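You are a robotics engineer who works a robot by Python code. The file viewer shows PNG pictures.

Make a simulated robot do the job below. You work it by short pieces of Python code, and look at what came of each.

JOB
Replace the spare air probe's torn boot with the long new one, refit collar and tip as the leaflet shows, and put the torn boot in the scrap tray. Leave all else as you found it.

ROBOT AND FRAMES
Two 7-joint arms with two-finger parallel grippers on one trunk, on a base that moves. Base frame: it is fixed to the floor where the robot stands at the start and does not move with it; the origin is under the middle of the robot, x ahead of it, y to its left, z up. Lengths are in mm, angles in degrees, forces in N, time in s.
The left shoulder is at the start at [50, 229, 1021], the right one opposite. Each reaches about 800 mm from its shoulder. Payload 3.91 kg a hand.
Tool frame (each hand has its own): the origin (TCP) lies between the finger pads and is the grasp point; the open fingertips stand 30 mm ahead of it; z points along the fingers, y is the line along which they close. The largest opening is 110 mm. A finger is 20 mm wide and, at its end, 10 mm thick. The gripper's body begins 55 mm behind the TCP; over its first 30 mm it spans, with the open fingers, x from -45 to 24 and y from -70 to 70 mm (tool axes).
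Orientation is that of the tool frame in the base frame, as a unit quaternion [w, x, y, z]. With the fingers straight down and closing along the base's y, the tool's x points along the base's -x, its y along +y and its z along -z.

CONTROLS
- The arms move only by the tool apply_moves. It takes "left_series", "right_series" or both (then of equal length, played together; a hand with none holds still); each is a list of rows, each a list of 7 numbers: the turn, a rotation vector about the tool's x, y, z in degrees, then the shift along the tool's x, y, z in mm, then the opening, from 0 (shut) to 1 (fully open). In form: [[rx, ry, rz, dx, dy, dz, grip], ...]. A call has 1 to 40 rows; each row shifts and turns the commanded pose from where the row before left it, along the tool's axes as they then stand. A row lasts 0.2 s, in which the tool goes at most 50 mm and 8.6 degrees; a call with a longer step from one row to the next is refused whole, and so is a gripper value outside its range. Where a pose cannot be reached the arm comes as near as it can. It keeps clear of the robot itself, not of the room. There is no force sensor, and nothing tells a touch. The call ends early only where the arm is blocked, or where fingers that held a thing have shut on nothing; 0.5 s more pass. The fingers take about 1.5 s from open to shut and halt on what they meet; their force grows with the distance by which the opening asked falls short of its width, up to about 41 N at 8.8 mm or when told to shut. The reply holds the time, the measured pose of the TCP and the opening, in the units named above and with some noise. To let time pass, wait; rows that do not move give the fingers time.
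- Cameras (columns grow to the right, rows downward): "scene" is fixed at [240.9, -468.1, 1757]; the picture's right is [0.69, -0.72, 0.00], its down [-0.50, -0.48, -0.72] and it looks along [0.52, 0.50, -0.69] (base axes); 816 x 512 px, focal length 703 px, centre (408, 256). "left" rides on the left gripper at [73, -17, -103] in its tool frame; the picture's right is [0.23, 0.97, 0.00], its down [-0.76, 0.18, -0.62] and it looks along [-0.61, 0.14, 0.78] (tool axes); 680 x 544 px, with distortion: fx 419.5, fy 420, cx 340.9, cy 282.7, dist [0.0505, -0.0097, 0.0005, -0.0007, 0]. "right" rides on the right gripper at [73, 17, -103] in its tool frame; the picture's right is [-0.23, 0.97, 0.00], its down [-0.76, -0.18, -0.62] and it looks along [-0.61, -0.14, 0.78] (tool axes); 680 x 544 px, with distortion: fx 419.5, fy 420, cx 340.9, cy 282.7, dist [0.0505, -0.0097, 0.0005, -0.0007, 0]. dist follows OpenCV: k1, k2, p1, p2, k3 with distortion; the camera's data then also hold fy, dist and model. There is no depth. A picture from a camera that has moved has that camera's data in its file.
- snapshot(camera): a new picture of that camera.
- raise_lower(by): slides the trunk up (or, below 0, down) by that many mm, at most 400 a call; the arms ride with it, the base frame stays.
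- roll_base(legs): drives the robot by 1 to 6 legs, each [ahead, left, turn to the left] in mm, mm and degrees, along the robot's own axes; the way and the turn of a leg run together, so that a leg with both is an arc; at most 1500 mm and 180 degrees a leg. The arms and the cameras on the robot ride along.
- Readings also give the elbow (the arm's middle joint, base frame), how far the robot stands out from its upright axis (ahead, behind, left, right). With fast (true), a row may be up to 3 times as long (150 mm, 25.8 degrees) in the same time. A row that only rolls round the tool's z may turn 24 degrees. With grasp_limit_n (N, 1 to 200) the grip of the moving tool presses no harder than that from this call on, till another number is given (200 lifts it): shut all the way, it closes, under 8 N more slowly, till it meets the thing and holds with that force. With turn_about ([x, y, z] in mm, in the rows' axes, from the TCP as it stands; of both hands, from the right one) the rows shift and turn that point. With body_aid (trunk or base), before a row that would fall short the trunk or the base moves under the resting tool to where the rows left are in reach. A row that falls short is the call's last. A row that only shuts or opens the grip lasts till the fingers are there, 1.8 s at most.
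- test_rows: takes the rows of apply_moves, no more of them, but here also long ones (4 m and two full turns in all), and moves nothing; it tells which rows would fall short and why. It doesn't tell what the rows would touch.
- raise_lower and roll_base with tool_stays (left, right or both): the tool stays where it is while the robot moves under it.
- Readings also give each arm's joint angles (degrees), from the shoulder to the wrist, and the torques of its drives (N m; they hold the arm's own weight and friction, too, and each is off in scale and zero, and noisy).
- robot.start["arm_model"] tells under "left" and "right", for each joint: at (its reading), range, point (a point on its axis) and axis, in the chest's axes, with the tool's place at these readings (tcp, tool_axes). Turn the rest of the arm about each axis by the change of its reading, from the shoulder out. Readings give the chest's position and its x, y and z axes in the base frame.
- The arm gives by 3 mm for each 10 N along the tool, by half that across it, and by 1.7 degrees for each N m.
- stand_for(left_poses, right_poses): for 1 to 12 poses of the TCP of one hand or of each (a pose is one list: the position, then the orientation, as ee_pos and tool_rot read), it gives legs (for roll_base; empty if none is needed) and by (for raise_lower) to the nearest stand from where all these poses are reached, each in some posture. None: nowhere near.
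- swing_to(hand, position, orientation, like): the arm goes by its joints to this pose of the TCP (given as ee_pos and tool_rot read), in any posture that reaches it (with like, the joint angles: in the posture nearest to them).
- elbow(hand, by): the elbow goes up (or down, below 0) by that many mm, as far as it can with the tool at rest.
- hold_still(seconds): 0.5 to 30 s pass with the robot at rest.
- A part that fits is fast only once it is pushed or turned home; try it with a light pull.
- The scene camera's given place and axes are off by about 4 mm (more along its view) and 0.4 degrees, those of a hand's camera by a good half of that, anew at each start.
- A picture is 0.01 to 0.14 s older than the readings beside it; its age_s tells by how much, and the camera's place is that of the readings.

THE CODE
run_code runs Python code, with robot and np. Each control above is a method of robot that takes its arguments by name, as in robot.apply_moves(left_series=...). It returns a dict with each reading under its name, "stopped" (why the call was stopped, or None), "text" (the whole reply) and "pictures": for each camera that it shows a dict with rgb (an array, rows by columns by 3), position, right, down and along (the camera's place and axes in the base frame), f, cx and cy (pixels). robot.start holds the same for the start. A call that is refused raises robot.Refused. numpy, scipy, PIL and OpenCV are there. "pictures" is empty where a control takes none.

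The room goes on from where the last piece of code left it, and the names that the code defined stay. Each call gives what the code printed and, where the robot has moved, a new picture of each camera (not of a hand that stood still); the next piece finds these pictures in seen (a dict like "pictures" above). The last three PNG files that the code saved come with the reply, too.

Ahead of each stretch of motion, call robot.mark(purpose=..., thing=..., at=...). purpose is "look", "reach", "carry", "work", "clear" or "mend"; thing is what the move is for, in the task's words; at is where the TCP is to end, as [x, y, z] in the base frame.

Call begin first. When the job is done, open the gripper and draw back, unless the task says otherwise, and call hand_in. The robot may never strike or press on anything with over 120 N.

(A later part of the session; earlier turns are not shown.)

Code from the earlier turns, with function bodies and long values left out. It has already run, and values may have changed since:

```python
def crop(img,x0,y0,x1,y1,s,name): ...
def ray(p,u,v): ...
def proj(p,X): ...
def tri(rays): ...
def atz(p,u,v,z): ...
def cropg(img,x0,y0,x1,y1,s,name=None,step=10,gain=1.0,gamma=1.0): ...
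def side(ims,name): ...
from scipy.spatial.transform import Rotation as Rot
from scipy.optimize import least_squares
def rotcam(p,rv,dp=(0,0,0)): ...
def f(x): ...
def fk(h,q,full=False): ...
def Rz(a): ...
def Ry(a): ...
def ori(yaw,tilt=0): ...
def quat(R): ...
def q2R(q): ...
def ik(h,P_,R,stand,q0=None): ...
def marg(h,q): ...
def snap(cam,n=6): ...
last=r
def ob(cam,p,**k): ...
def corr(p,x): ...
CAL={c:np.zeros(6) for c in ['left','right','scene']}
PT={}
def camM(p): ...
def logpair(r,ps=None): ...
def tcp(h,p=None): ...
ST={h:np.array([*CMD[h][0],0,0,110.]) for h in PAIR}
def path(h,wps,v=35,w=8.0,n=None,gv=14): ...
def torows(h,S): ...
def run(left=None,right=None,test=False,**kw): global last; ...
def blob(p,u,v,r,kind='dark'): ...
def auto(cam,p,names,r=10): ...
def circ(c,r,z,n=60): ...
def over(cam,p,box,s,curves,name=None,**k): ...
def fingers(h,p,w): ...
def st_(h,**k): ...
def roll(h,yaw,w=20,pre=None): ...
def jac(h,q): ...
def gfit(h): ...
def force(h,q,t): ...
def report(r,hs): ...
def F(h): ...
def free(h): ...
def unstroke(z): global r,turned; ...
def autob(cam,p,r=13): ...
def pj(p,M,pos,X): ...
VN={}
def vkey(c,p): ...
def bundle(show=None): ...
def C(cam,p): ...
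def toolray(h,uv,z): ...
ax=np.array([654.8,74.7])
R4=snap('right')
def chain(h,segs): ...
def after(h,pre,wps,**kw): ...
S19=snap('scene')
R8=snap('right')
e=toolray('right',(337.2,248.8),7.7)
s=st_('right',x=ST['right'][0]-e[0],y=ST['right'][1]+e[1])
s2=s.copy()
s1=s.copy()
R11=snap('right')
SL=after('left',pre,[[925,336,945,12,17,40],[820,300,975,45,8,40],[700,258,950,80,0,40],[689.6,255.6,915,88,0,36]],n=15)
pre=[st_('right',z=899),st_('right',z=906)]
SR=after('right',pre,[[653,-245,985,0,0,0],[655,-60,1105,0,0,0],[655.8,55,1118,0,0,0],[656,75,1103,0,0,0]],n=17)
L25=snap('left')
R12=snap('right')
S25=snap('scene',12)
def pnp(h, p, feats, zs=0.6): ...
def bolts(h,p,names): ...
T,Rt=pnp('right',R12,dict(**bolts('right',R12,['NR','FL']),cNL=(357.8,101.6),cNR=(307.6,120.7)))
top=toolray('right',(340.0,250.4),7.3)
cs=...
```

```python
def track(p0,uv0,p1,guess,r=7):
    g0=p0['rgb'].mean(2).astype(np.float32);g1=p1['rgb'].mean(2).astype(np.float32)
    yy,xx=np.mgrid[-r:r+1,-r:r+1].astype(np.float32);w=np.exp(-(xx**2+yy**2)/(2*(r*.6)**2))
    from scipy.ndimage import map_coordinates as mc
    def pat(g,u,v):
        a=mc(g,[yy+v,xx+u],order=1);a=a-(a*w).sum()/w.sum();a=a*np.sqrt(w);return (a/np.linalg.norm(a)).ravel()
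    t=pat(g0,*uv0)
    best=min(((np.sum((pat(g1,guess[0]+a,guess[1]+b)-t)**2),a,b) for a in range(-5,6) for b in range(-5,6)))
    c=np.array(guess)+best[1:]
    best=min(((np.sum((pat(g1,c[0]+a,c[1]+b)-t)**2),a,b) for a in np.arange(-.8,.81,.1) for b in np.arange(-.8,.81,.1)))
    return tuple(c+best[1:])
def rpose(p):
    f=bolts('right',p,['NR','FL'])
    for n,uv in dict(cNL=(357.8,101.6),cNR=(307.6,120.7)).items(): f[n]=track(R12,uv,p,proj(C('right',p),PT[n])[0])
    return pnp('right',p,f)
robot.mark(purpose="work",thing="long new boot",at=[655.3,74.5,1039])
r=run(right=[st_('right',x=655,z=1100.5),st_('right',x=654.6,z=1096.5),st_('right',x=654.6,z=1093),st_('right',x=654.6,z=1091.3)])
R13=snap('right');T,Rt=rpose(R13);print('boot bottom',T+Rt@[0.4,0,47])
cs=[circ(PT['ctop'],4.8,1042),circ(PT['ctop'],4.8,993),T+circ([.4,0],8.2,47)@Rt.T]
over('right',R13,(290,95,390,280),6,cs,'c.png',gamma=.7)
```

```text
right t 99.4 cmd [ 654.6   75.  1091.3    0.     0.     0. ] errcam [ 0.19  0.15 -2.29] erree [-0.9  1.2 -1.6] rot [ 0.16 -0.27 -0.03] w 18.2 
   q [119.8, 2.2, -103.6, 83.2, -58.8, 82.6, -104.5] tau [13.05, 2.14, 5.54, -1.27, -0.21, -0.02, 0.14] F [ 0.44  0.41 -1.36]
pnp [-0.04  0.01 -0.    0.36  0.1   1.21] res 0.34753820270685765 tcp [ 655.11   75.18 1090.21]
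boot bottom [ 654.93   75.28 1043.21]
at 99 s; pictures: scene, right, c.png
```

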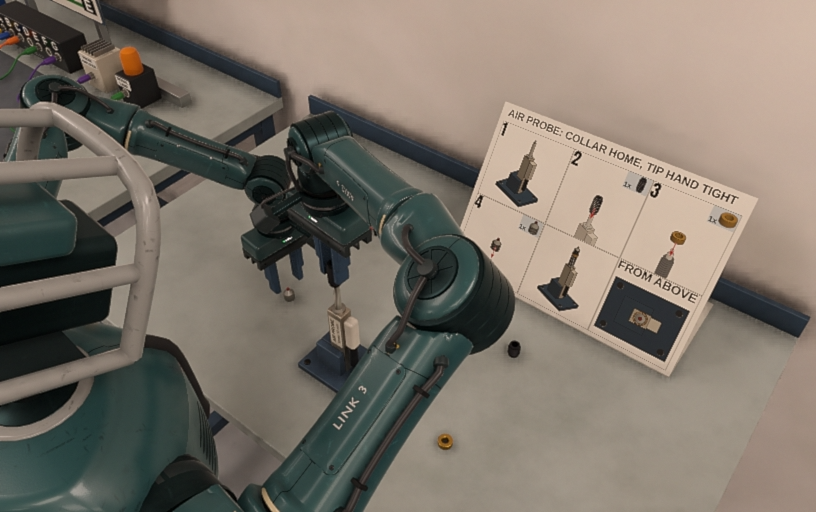

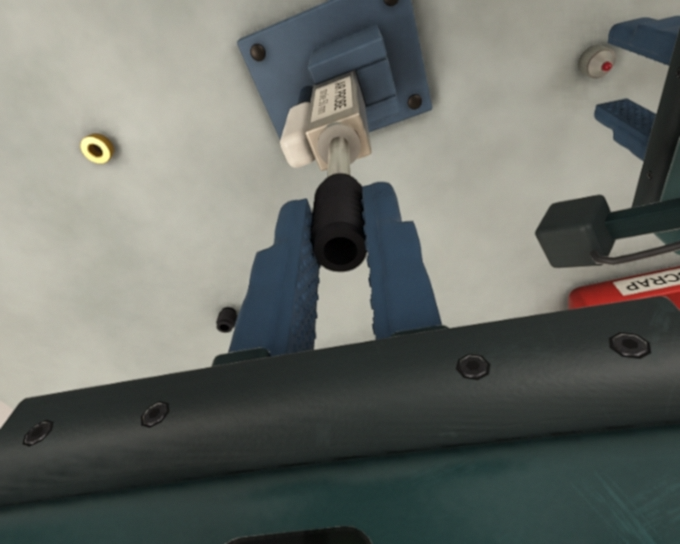

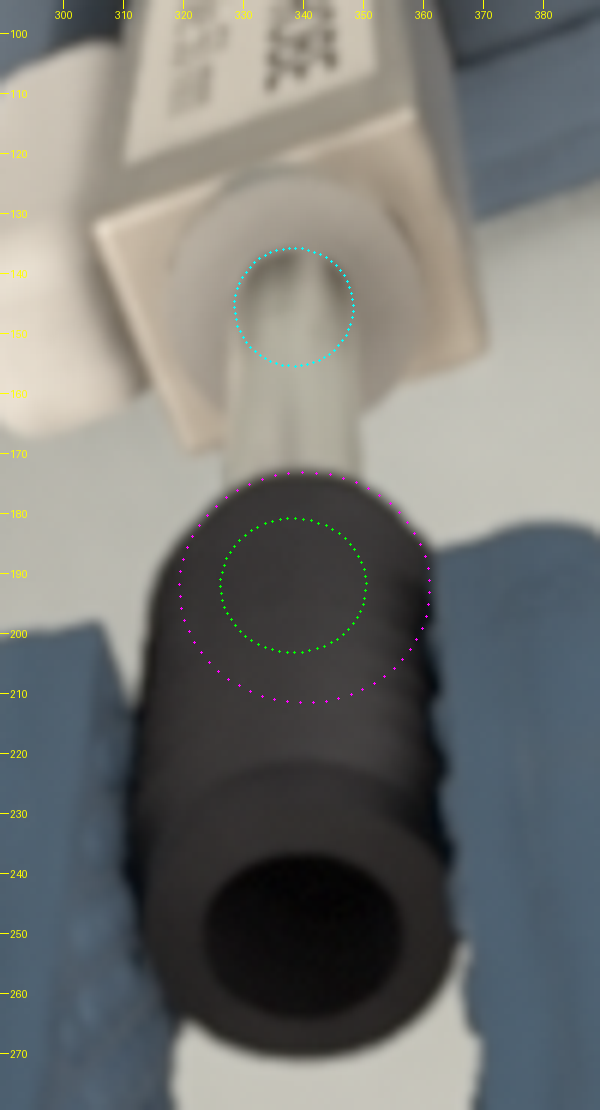

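```python
r=run(right=[st_('right',y=74.3,z=1091),st_('right',y=74.3,z=1089.5),st_('right',y=74.3,z=1088),st_('right',y=74.3,z=1086.3)])
R14=snap('right');T,Rt=rpose(R14);print('boot bottom',T+Rt@[0.4,0,47])
if F('right')[2]>-4.5 and not r['stopped']:
    r=run(right=path('right',[st_('right',z=1045)],v=7))
    R14=snap('right');T,Rt=rpose(R14);print('boot bottom',T+Rt@[0.4,0,47])
cs=[circ(PT['ctop'],4.8,1042),circ(PT['ctop'],4.8,993),T+circ([.4,0],8.2,47)@Rt.T]
over('right',R14,(280,120,400,310),6,cs,'c.png',gamma=.7)
```

```text
right t 100.4 cmd [ 654.6   74.3 1086.3    0.     0.     0. ] errcam [ 2.24  0.1  -0.18] erree [ 1.8  0.1 -1. ] rot [ 0.05 -0.19 -0.01] w 18.2 
   q [119.4, 2.3, -103.9, 83.5, -59.3, 82.2, -104.4] tau [13.2, 2.66, 5.52, -1.12, -0.18, -0.01, 0.14] F [ 0.36  0.24 -1.08]
pnp [ 0.01  0.01  0.   -0.77  0.03 -0.27] res 0.20246694885929628 tcp [ 656.05   74.45 1085.83]
boot bottom [ 655.8    74.5  1038.83]
right t 102.3 cmd [ 654.6   74.3 1045.     0.     0.     0. ] errcam [-0.49  0.73 -0.34] erree [ 0.9  0.8 -0.7] rot [ 0.09 -0.31  0.04] w 18.2 
   q [115.8, 2.1, -106.3, 86.1, -62.7, 77.9, -102.5] tau [13.32, 1.71, 5.76, -1.2, -0.13, 0.0, 0.13] F [ 0.16  0.43 -1.04]
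pnp [-0.    0.04 -0.    1.11 -0.26 -0.03] res 0.2414067185476796 tcp [ 655.15   74.76 1044.58]
boot bottom [654.97  74.83 997.58]
at 102 s; pictures: scene, right, c.png
```

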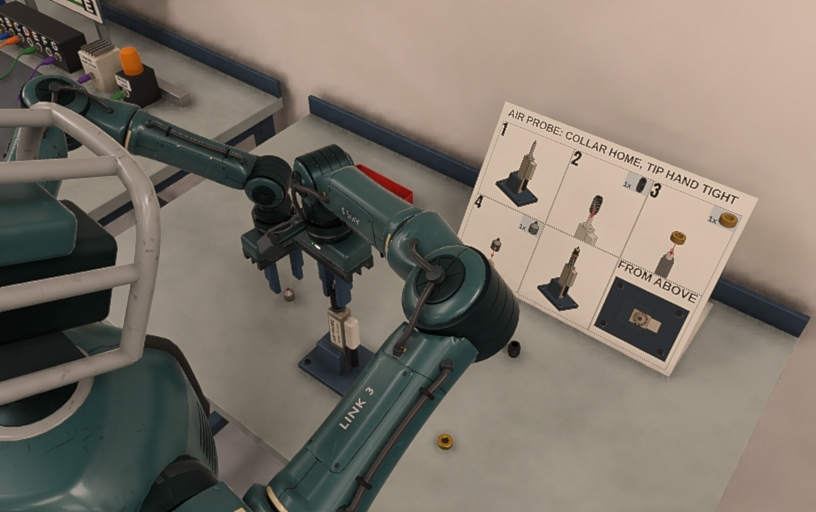

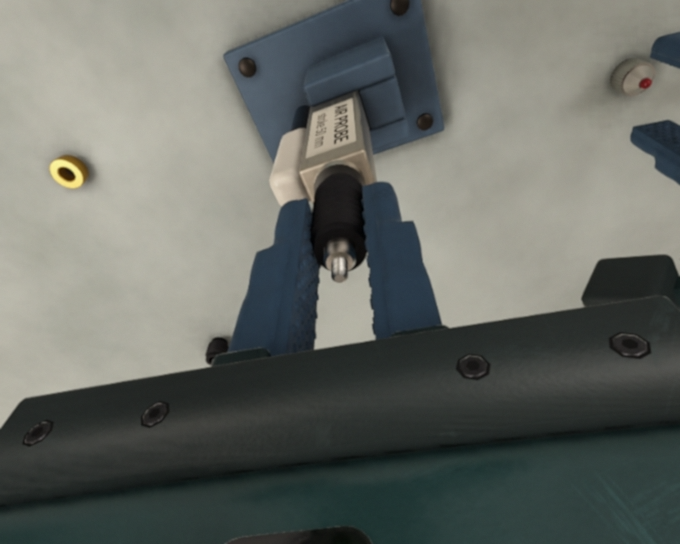

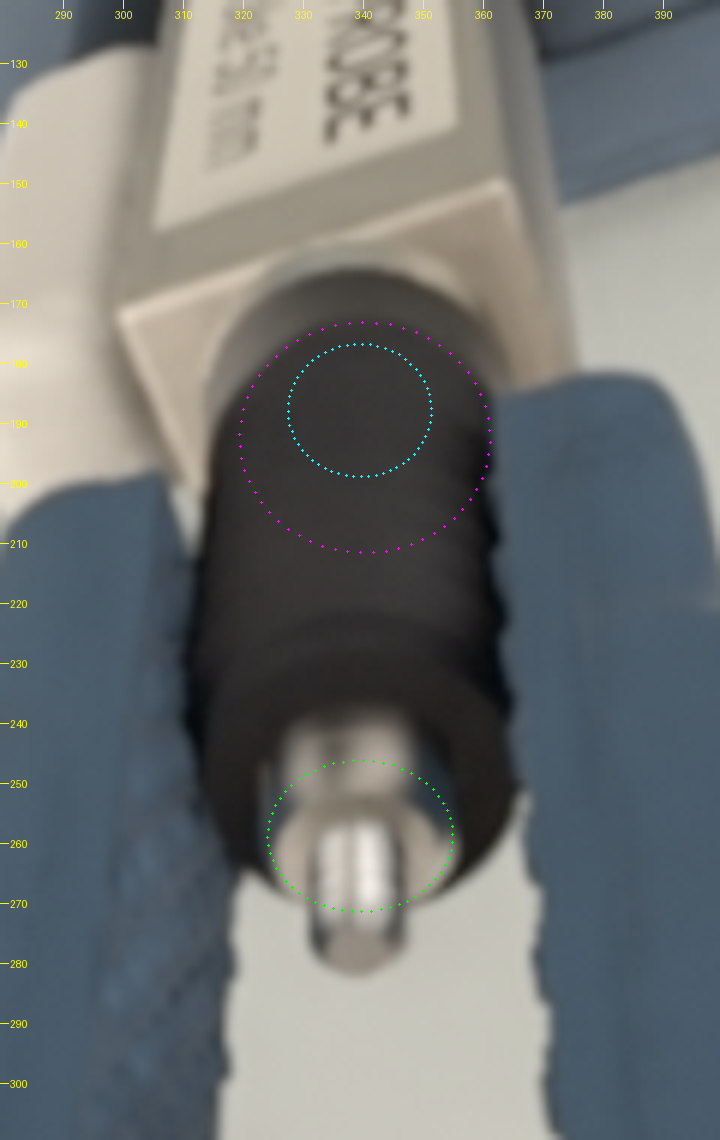

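```python
free('right')
r=run(right=[st_('right',z=z) for z in (1043,1040.5,1038.5)])
R15=snap('right');T,Rt=rpose(R15);print('boot bottom',T+Rt@[0.4,0,47])
r=run(right=[st_('right',z=z) for z in (1036.5,1034.5)])
R16=snap('right');T,Rt=rpose(R16);print('boot bottom',T+Rt@[0.4,0,47])
side([cropg(p['rgb'],290,140,390,310,6,gamma=.7) for p in (R15,R16)],'c.png')
```

```text
right t 103.1 cmd [ 654.6   74.3 1038.5    0.     0.     0. ] errcam [0.68 0.02 2.14] erree [2.5 0.2 2.4] rot [ 0.14 -0.22 -0.04] w 18.2 
   q [115.4, 2.0, -106.6, 86.3, -63.2, 77.4, -102.3] tau [11.45, 0.66, 4.58, -0.97, -0.19, -0.13, 0.12] F [ 0.62  1.02 -5.8 ]
pnp [ 0.    0.03  0.    0.41  0.51 -0.25] res 0.27811488074229374 tcp [ 655.63   74.84 1040.35]
boot bottom [655.39  74.96 993.35]
right t 103.7 cmd [ 654.6   74.3 1034.5    0.     0.     0. ] errcam [0.59 0.01 6.77] erree [2.4 0.1 6.4] rot [ 0.26 -0.43 -0.05] w 18.2 
   q [115.4, 2.2, -106.6, 86.5, -63.4, 77.2, -102.2] tau [8.91, 0.04, 2.63, 1.19, 0.02, -0.06, 0.14] F [ -0.57   0.8  -13.1 ]
pnp [ 0.01  0.04  0.    0.34  0.45 -0.74] res 0.32982662471297886 tcp [ 655.46   74.78 1040.47]
boot bottom [655.38  75.01 993.47]
at 104 s; pictures: scene, right, c.png
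```

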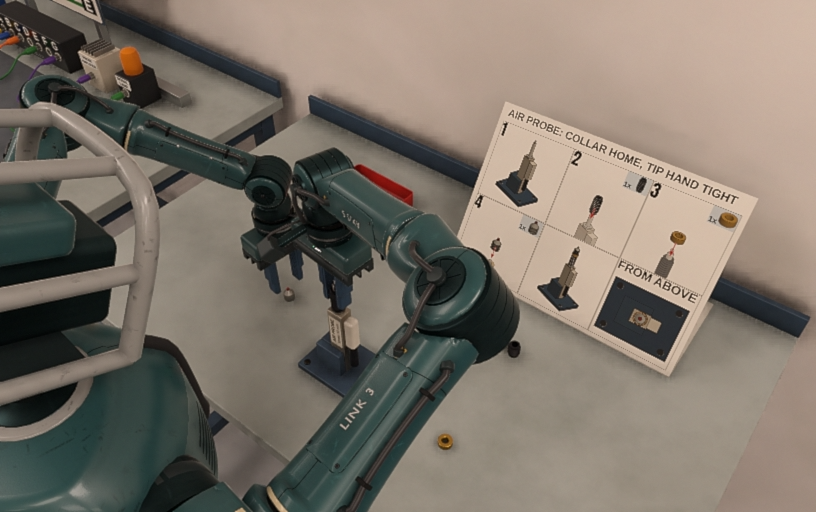

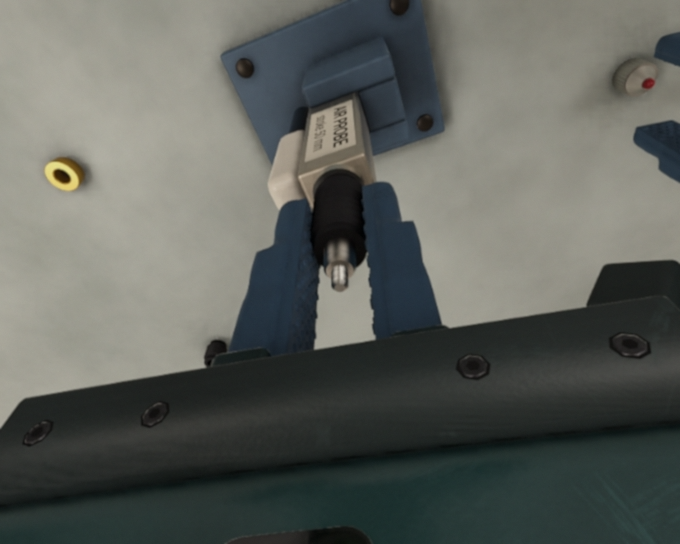

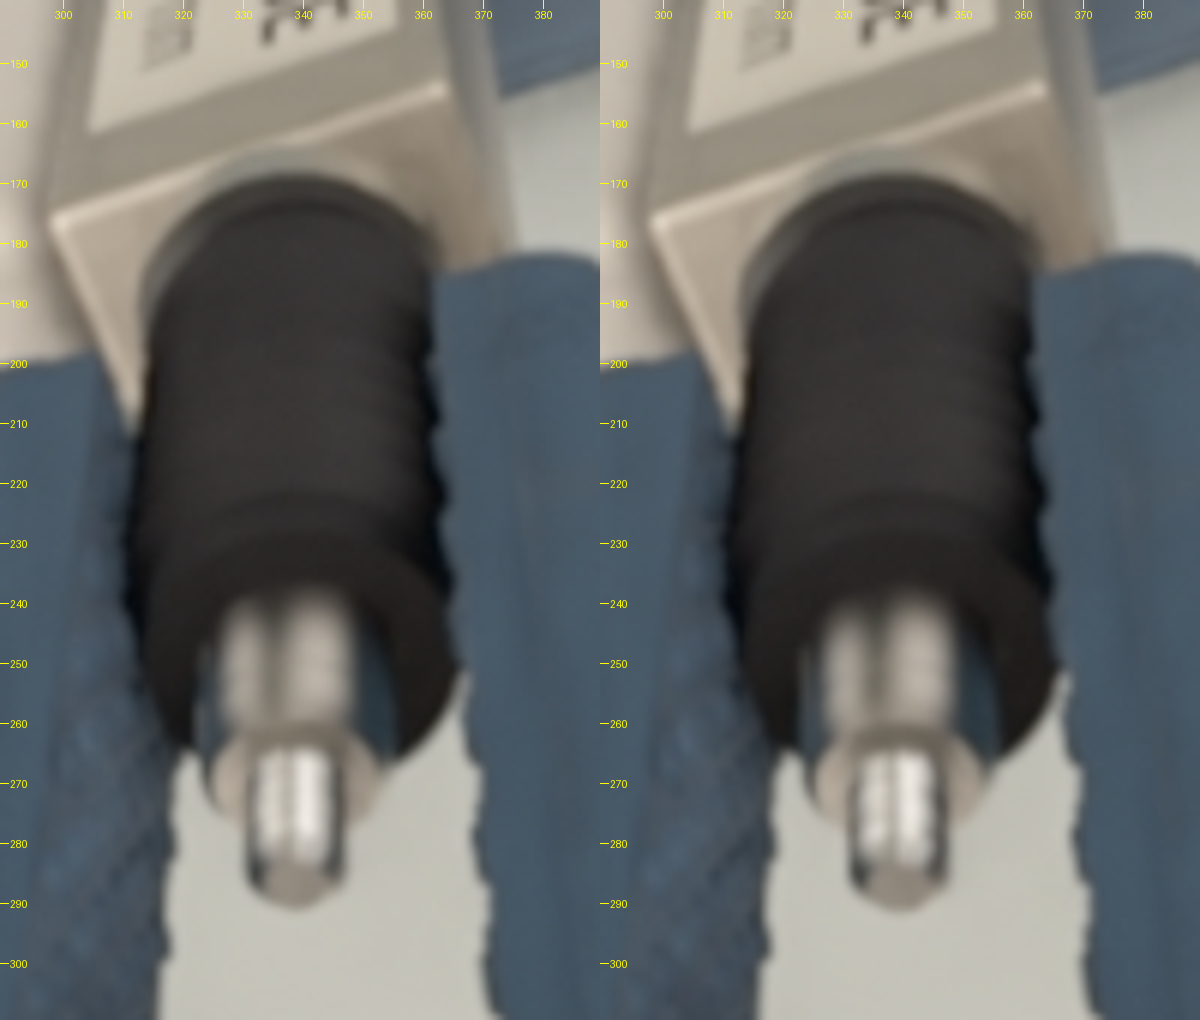

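```python
robot.mark(purpose="reach",thing="collar",at=[663.5,-130,880])
pre=[st_('right',z=1040),st_('right',z=1040,w=34)]
SR=after('right',pre,[[654.6,74.3,1075,0,0,34],[655,62,1098,0,0,34],[658,10,1096,0,0,35],[664,-115,1010,0,0,36],[665,-130,930,0,0,36],[665,-130,899,0,0,36]],v=30)
print(SR[:,:3])
r=run(right=SR);free('right')
R17=snap('right');S26=snap('scene',12)
side([cropg(p['rgb'],270,140,410,280,5) for p in (R8,R17)],'c.png')
side([cropg(S26['rgb'],310,150,430,240,6),cropg(S26['rgb'],315,262,365,332,10,gamma=.7,step=5),cropg(S19['rgb'],315,262,365,332,10,gamma=.7,step=5)],'b.png')
```

```text
[[ 654.6    74.3  1040.  ]
 [ 654.6    74.3  1040.  ]
 [ 654.6    74.3  1053.  ]
 [ 654.61   74.13 1077.54]
 [ 655.17   58.15 1097.97]
 [ 656.88   29.33 1097.02]
 [ 658.49    0.62 1094.66]
 [ 659.81  -26.59 1085.25]
 [ 661.    -52.01 1071.63]
 [ 662.09  -75.72 1055.2 ]
 [ 663.09  -97.2  1035.96]
 [ 663.94 -113.95 1012.61]
 [ 664.48 -122.33  985.  ]
 [ 664.85 -127.79  956.65]
 [ 665.   -130.    927.88]
 [ 665.   -130.    907.66]
 [ 665.   -130.    899.  ]]
right t 107.7 cmd [ 665. -130.  899.    0.    0.   36.] errcam [ 0.18 -0.68 -1.48] erree [ 0.4  0.8 -0.7] rot [-0.12  0.02 -0.08] w 34.3 
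   q [105.0, 33.9, -121.9, 108.2, -84.8, 64.3, -110.3] tau [13.53, -0.54, 5.84, 1.12, -0.19, 0.01, 0.14] F [ 0.27  0.08 -0.2 ]
at 108 s; pictures: scene, right, c.png, b.png
```

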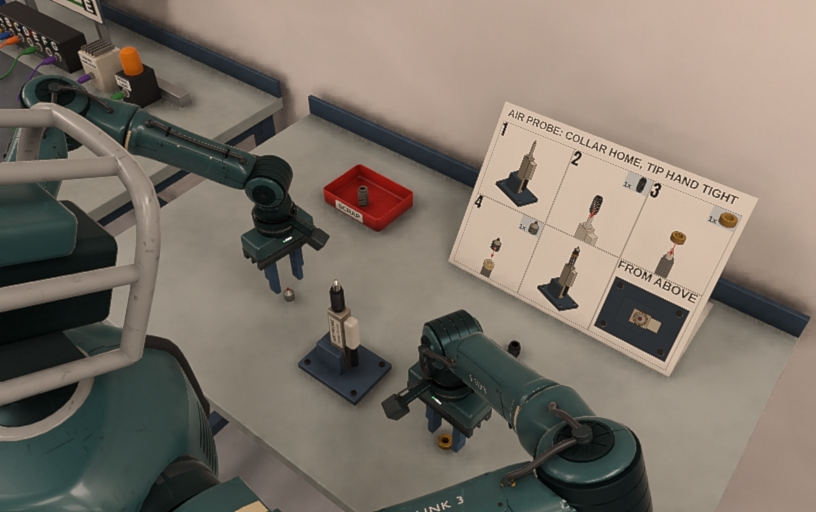

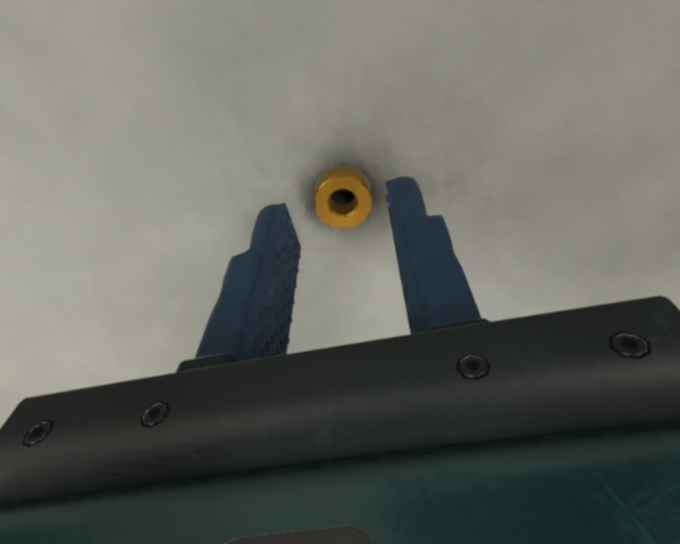

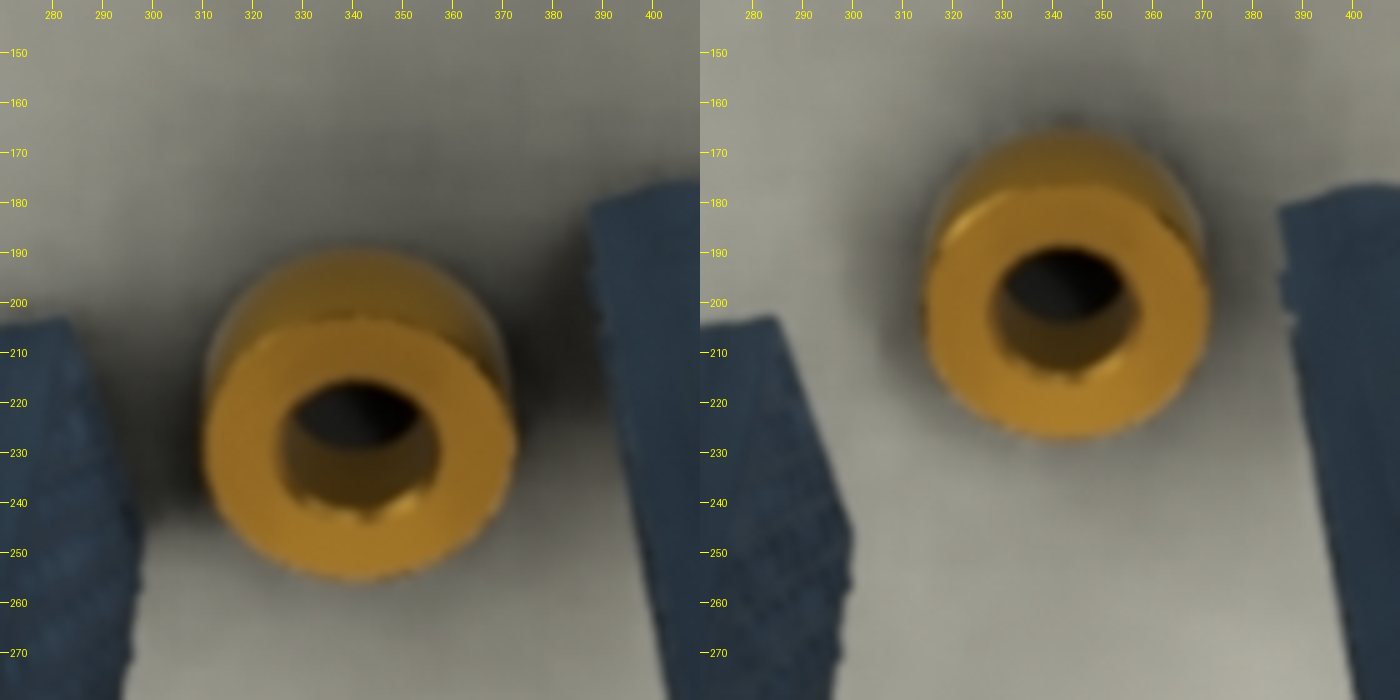

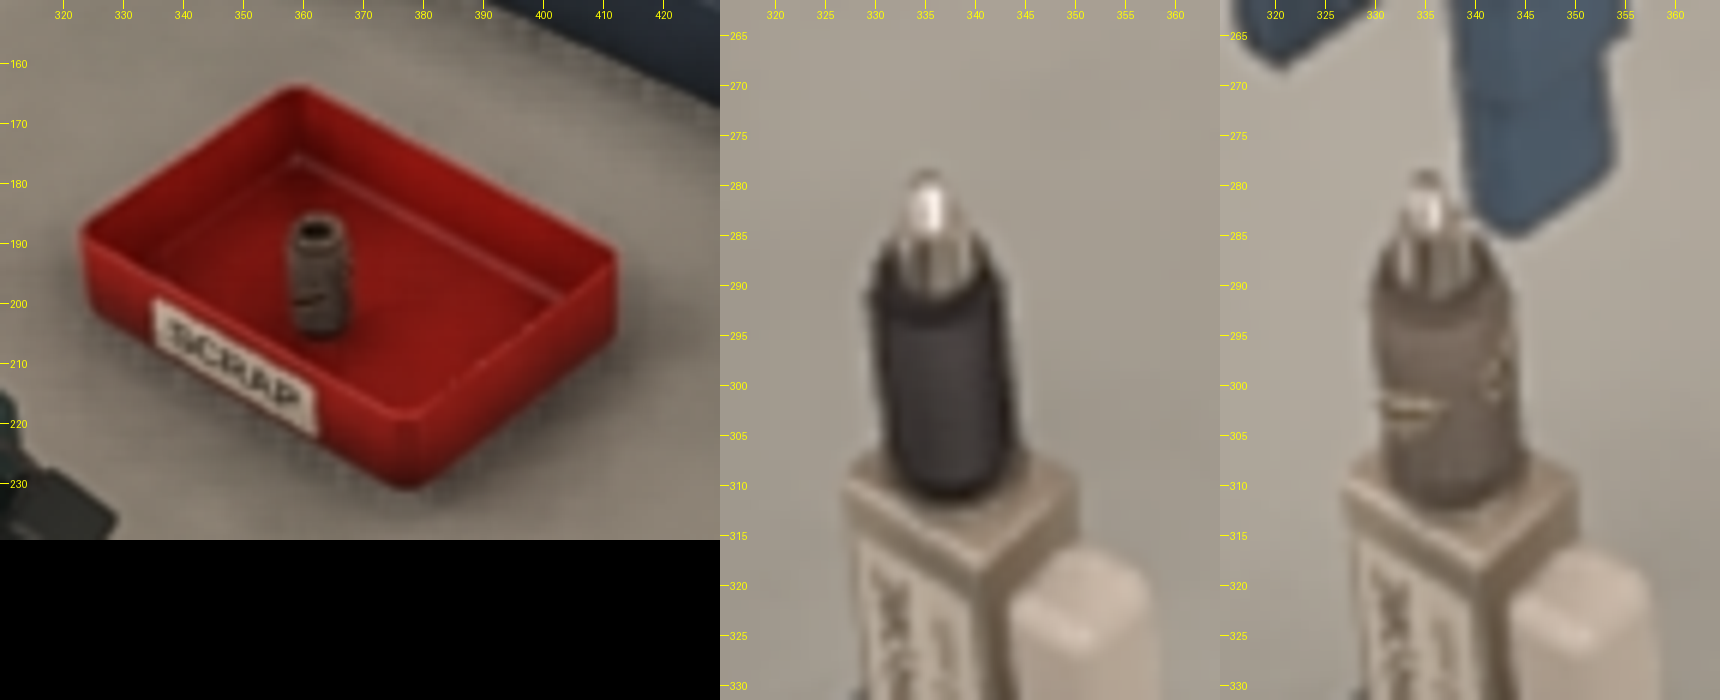

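```python
e0=toolray('right',(341.3,229.3),22);e=toolray('right',(342.6,202),40.1);print(e0,e)
bl=blob(L25,341,200,13,'red');el=toolray('left',bl,917-871.5);print(bl,el)
dl=ori(88)@[el[0],el[1],0]
SR=path('right',[st_('right',x=665-(e[0]-e0[0])+.3,y=-130+e[1],z=880.6,w=30)],n=5)
SL=path('left',[st_('left',x=ST['left'][0]+dl[0],y=ST['left'][1]+dl[1],z=880.3,w=28)],n=5)
r=run(left=SL,right=SR)
R18=snap('right');L26=snap('left');bl=blob(L26,342,248,16,'red');print(bl,toolray('left',bl,10))
side([cropg(p['rgb'],270,140,410,280,5) for p in (R18,L26)],'c.png')
```

```text
[-0.87  0.   22.  ] [ 0.04  0.75 40.1 ]
(np.float64(340.43), np.float64(200.04)) [-1.24 -0.11 45.5 ]
left t 109.0 cmd [689.76 256.83 880.3   88.     0.    28.  ] errcam [-1.55 -0.83  4.27] erree [-0.56 -1.13  3.8 ] rot [0.18 0.06 0.3 ] w 29.1 
   q [105.0, 47.3, -125.7, 103.7, 94.6, -64.0, 140.4] tau [12.0, -0.75, 5.14, -0.62, -0.03, 0.1, 0.03] F [ 0.38 -0.26 -1.81]
right t 109.0 cmd [ 664.39 -129.25  880.6     0.      0.     30.  ] errcam [ 0.14 -1.01 -0.55] erree [-0.29 -0.65 -1.  ] rot [-0.01 -0.11 -0.01] w 31.0 
   q [102.9, 33.3, -122.7, 107.5, -86.8, 62.7, -109.5] tau [12.92, -0.65, 5.54, 0.93, -0.13, -0.05, 0.1] F [ 0.31  0.39 -1.71]
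(np.float64(343.06), np.float64(241.29)) [ 2.84 -0.14 10.  ]
at 109 s; pictures: scene, right, left, c.png
```

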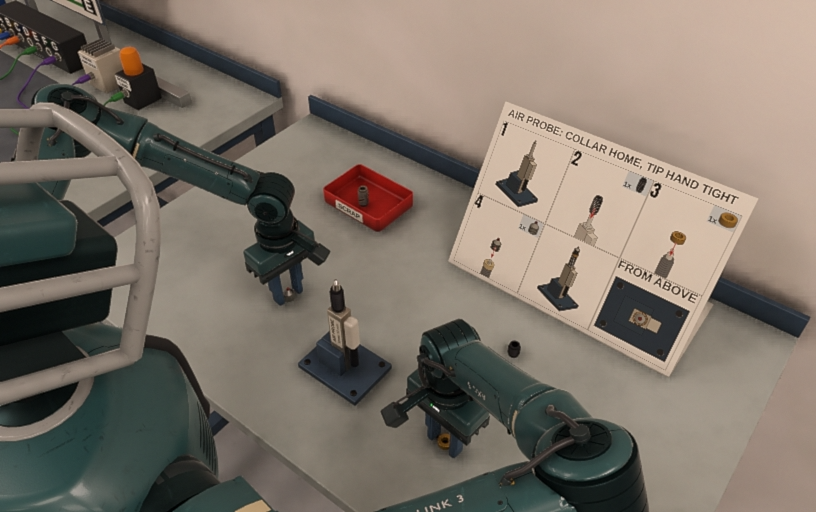

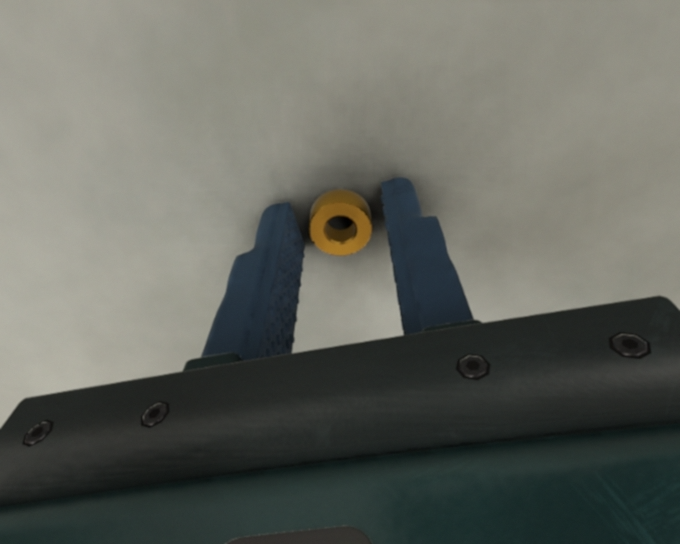

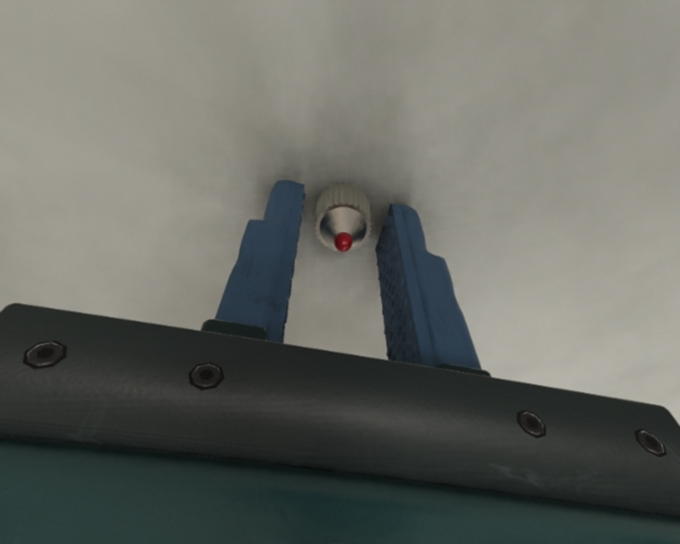

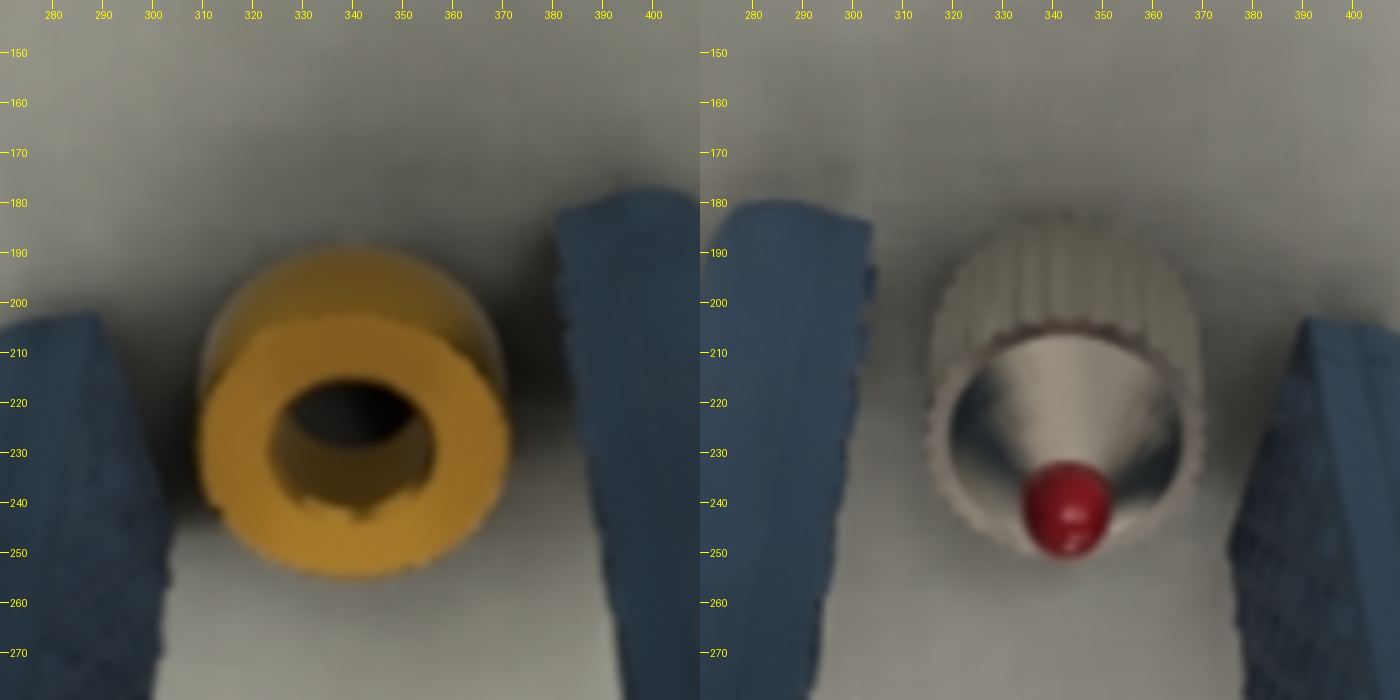

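```python
r=run(right=[st_('right',w=0)])
R19=snap('right',3)
assert 19.5<r['right_gripper_width']<22
robot.mark(purpose="carry",thing="collar",at=[654.3,74.5,1087])
pre=[st_('right',z=883),st_('right',z=890)]
SR=after('right',pre,[[664,-122,975,0,0,0],[658,-20,1085,0,0,0],[655,58,1101,0,0,0],[654,74.6,1088,0,0,0]],v=30)
SL=path('left',[st_('left',y=ST['left'][1]-1.1,z=878.6)],n=4)
r=run(left=SL,right=SR);free('right')
R20=snap('right');L27=snap('left');bl=blob(L27,342,248,16,'red');print(bl,toolray('left',bl,10))
T,Rt=rpose(R20);print('collar bottom',T+Rt@[-.7,0,31.5])
cs=[circ(PT['ctop'],2.4,1050.5),circ(PT['ctop'],4.8,1042),T+circ([-.7,0],10.9,31.5)@Rt.T,T+circ([-.7,0],5.4,31.5)@Rt.T,T+circ([-.7,0],10.9,22)@Rt.T]
over('right',R20,(280,100,400,280),6,cs,'c.png',gamma=.7)
```

```text
right t 109.8 cmd [ 664.39 -129.25  880.6     0.      0.      0.  ] errcam [ 0.05 -0.95 -0.55] erree [-0.39 -0.65 -0.9 ] rot [ 0.02 -0.12 -0.01] w 20.4 
   q [102.9, 33.3, -122.7, 107.5, -86.8, 62.7, -109.5] tau [13.39, -1.02, 5.53, 0.97, -0.14, 0.09, 0.11] F [ 0.07 -0.14 -0.68]
left t 113.5 cmd [689.76 255.73 878.6   88.     0.    28.  ] errcam [0.22 0.55 1.7 ] erree [-0.36 -0.93  2.8 ] rot [0.12 0.04 0.21] w 29.1 
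   q [103.7, 47.5, -124.5, 103.5, 93.8, -64.5, 140.5] tau [12.75, -0.31, 5.39, -0.76, 0.06, 0.01, -0.04] F [-0.11  0.02  0.06]
right t 113.5 cmd [ 654.    74.6 1088.     0.     0.     0. ] errcam [ 0.5  -0.53 -0.03] erree [ 0.1 -0.8 -1.1] rot [-0.06 -0.05 -0.07] w 20.4 
   q [119.5, 2.3, -103.9, 83.6, -59.1, 82.4, -104.3] tau [13.85, 2.63, 5.93, -1.52, -0.12, 0.03, 0.08] F [0.05 0.11 0.87]
(np.float64(342.98), np.float64(247.01)) [ 0.68  0.35 10.  ]
pnp [ 0.02 -0.02  0.    0.62  0.27 -0.38] res 0.3674347219459832 tcp [ 655.15   74.38 1087.6 ]
collar bottom [ 655.88   74.36 1056.1 ]
at 113 s; pictures: scene, right, c.png
```

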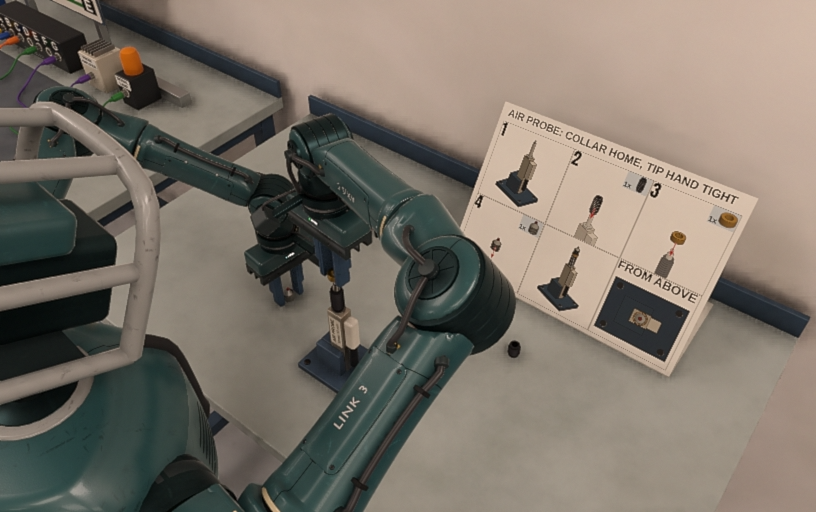

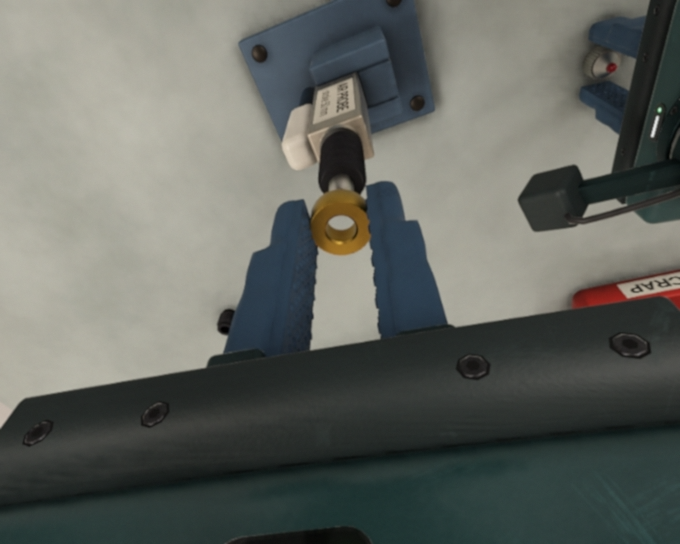

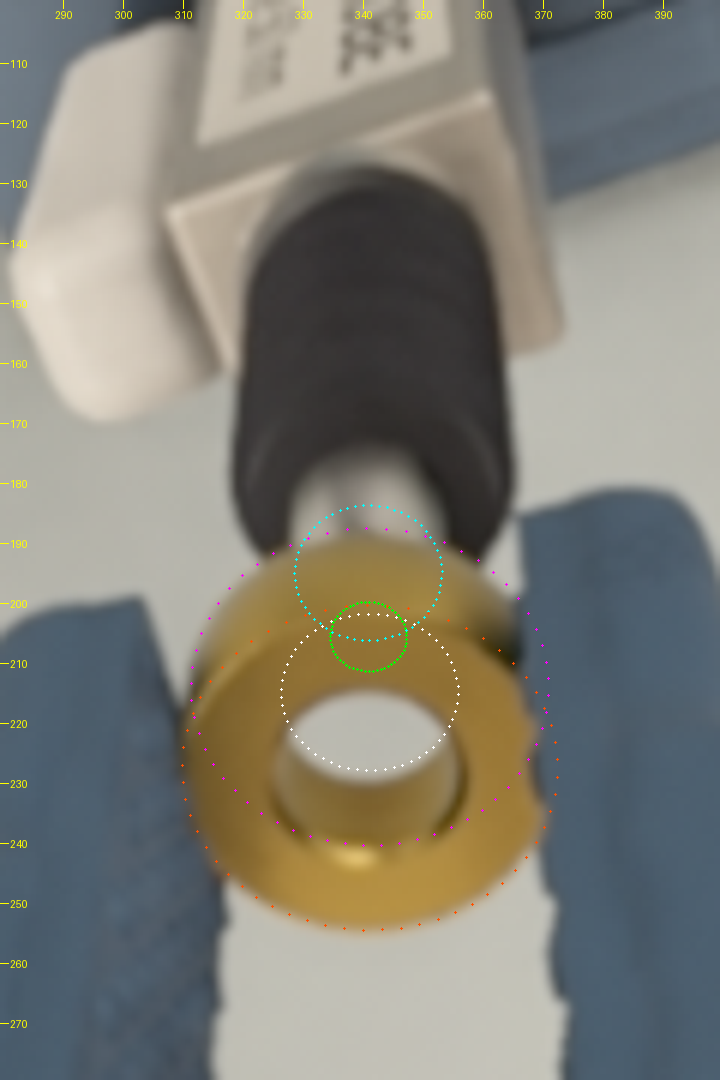

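```python
robot.mark(purpose="work",thing="collar",at=[654.5,74.6,1064])
r=run(right=[st_('right',x=653.4,y=74.6,z=z) for z in (1086,1082,1078,1075,1072.5,1070.5,1069)])
R21=snap('right');T,Rt=rpose(R21);print('collar bottom',T+Rt@[-.7,0,31.5])
ims=[R4,R21]
if F('right')[2]>-4 and not r['stopped']:
    r=run(right=[st_('right',z=z) for z in (1067,1064.5,1062,1060.5)])
    R22=snap('right');T,Rt=rpose(R22);ims.append(R22)
side([cropg(p['rgb'],295,120,390,270,5,gamma=.7) for p in ims],'c.png')
```

```text
right t 115.1 cmd [ 653.4   74.6 1069.     0.     0.     0. ] errcam [ 2.32 -0.27 -0.14] erree [1.2 0.3 0.3] rot [-0.04 -0.36 -0.06] w 20.4 
   q [118.0, 2.3, -104.9, 85.2, -60.8, 80.2, -103.1] tau [13.3, 1.54, 5.68, -0.11, 0.49, 0.13, 0.14] F [-2.82  0.19 -1.06]
pnp [ 0.    0.06 -0.01 -1.48  0.27  0.06] res 0.36243405022943875 tcp [ 654.13   74.59 1068.84]
collar bottom [ 655.     74.57 1037.35]
right t 116.1 cmd [ 653.4   74.6 1060.5    0.     0.     0. ] errcam [ 1.11 -0.62  4.41] erree [ 0.5 -0.2  4. ] rot [ 0.11 -0.44 -0.24] w 20.4 
   q [117.6, 2.3, -105.1, 85.4, -61.2, 79.7, -103.0] tau [10.16, -0.07, 3.74, 1.17, 0.47, 0.12, 0.14] F [-2.85  0.42 -9.3 ]
pnp [-0.01  0.07  0.02 -0.12  0.5   0.04] res 0.5867625707096238 tcp [ 654.27   74.48 1064.87]
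at 116 s; pictures: scene, right, c.png
```

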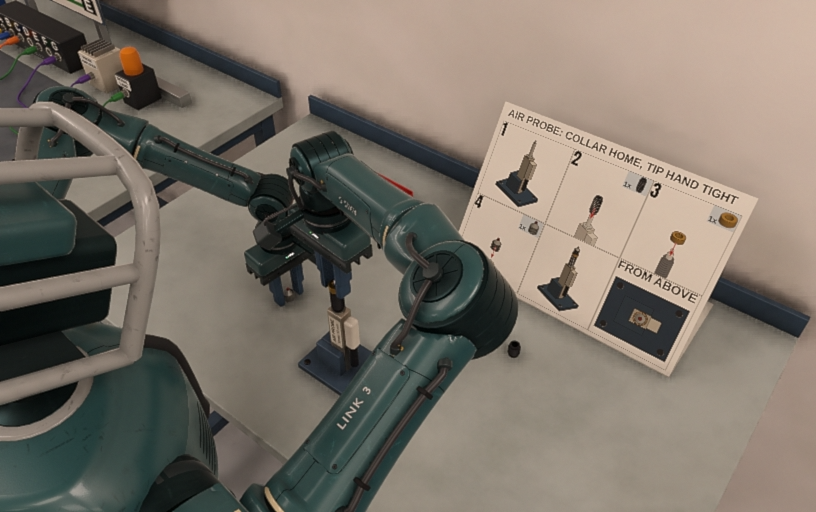

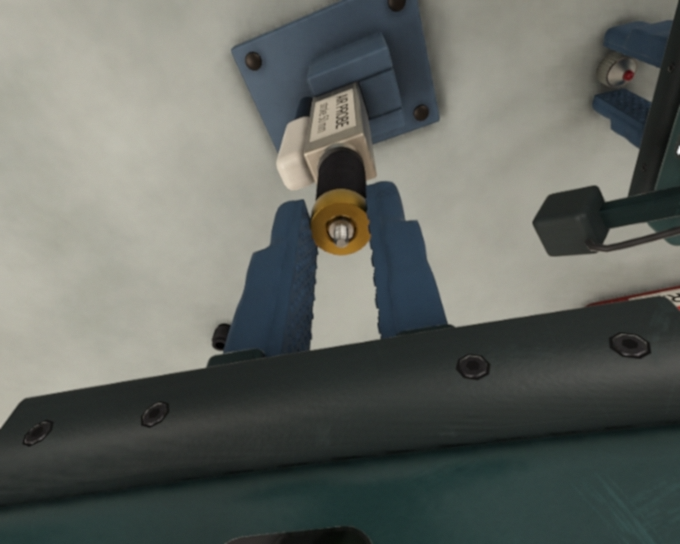

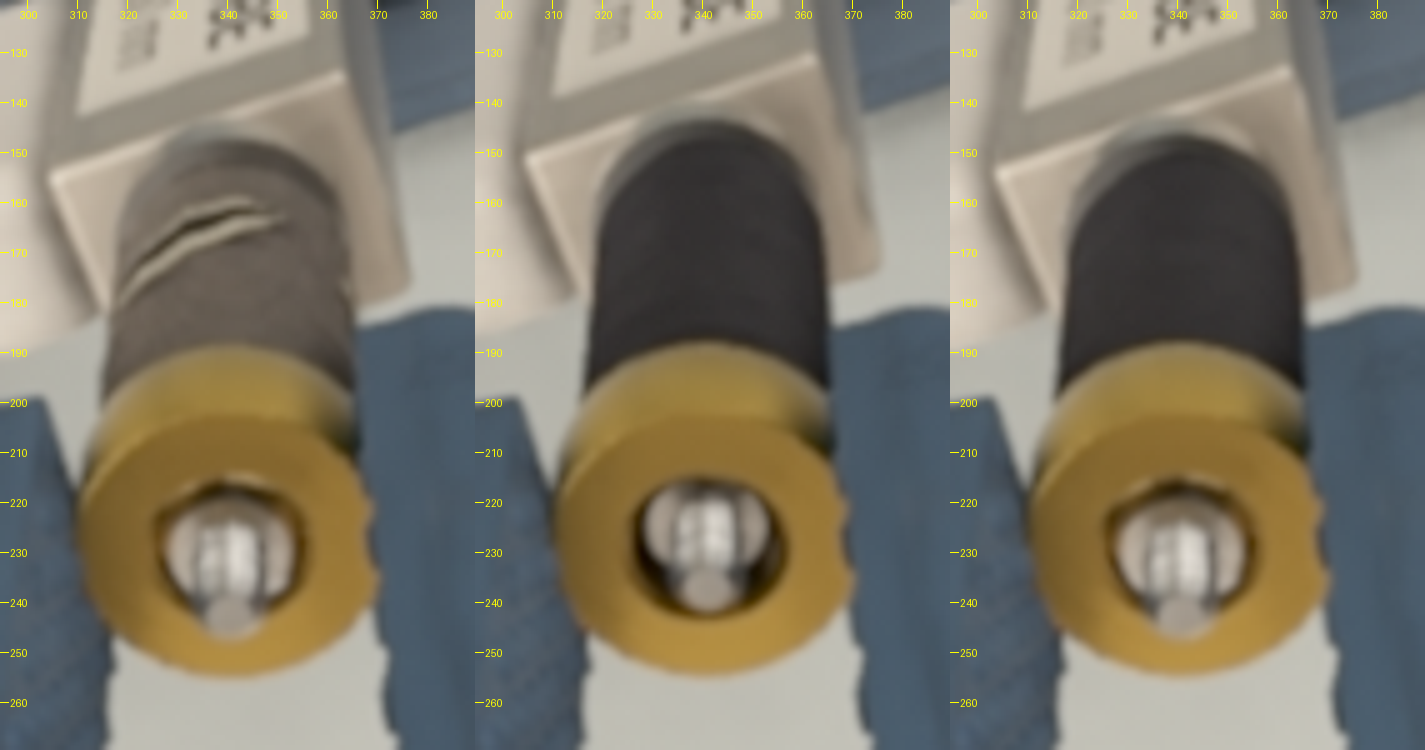

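```python
r=run(right=[st_('right',x=654.2,z=z) for z in (1058.5,1056.5)])
R23=snap('right');T,Rt=rpose(R23)
r=run(right=[st_('right',z=z) for z in (1060,1063.5,1065.5,1066.6)])
R24=snap('right');T,Rt=rpose(R24)
for p in (R22,R23,R24): print(np.array(track(R4,(340,243),p,(340,243)))-[340,243],np.array(track(R4,(363,134),p,(363,134)))-[363,134],np.array(track(R4,(322,249),p,(322,249)))-[322,249])
side([cropg(p['rgb'],295,120,390,270,5,gamma=.7) for p in (R4,R23,R24)],'c.png')
```

```text
right t 116.7 cmd [ 654.2   74.6 1056.5    0.     0.     0. ] errcam [ 0.27 -0.58  8.45] erree [-0.3 -0.2  8. ] rot [ 0.13 -0.48 -0.24] w 20.4 
   q [117.4, 2.3, -105.1, 85.2, -61.3, 79.8, -103.1] tau [6.85, -0.78, 1.61, 1.19, -0.02, -0.26, 0.11] F [ -0.09   1.72 -17.84]
pnp [ 0.01  0.05  0.02 -0.12  0.45 -0.11] res 0.5434045043559905 tcp [ 654.26   74.51 1064.77]
right t 117.6 cmd [ 654.2   74.6 1066.6    0.     0.     0. ] errcam [ 0.99 -1.52 -2.29] erree [-0.2 -0.2 -2.1] rot [-0.01 -0.25 -0.09] w 20.4 
   q [117.5, 2.3, -105.0, 85.3, -61.2, 80.0, -103.0] tau [14.05, 1.59, 6.98, -0.69, 0.3, -0.12, 0.1] F [-1.91  1.31  1.6 ]
pnp [ 0.04  0.04  0.01 -0.59  1.45  0.29] res 0.26352662970249696 tcp [ 654.53   74.61 1064.53]
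[0.2 0. ] [-0.5 -1.1] [-0.1 -0.4]
[0.3 0.1] [-0.8 -1.2] [-0.1 -0.4]
[ 0.3 -0.2] [-0.4 -1. ] [ 0.  -0.4]
at 118 s; pictures: scene, c.png
```

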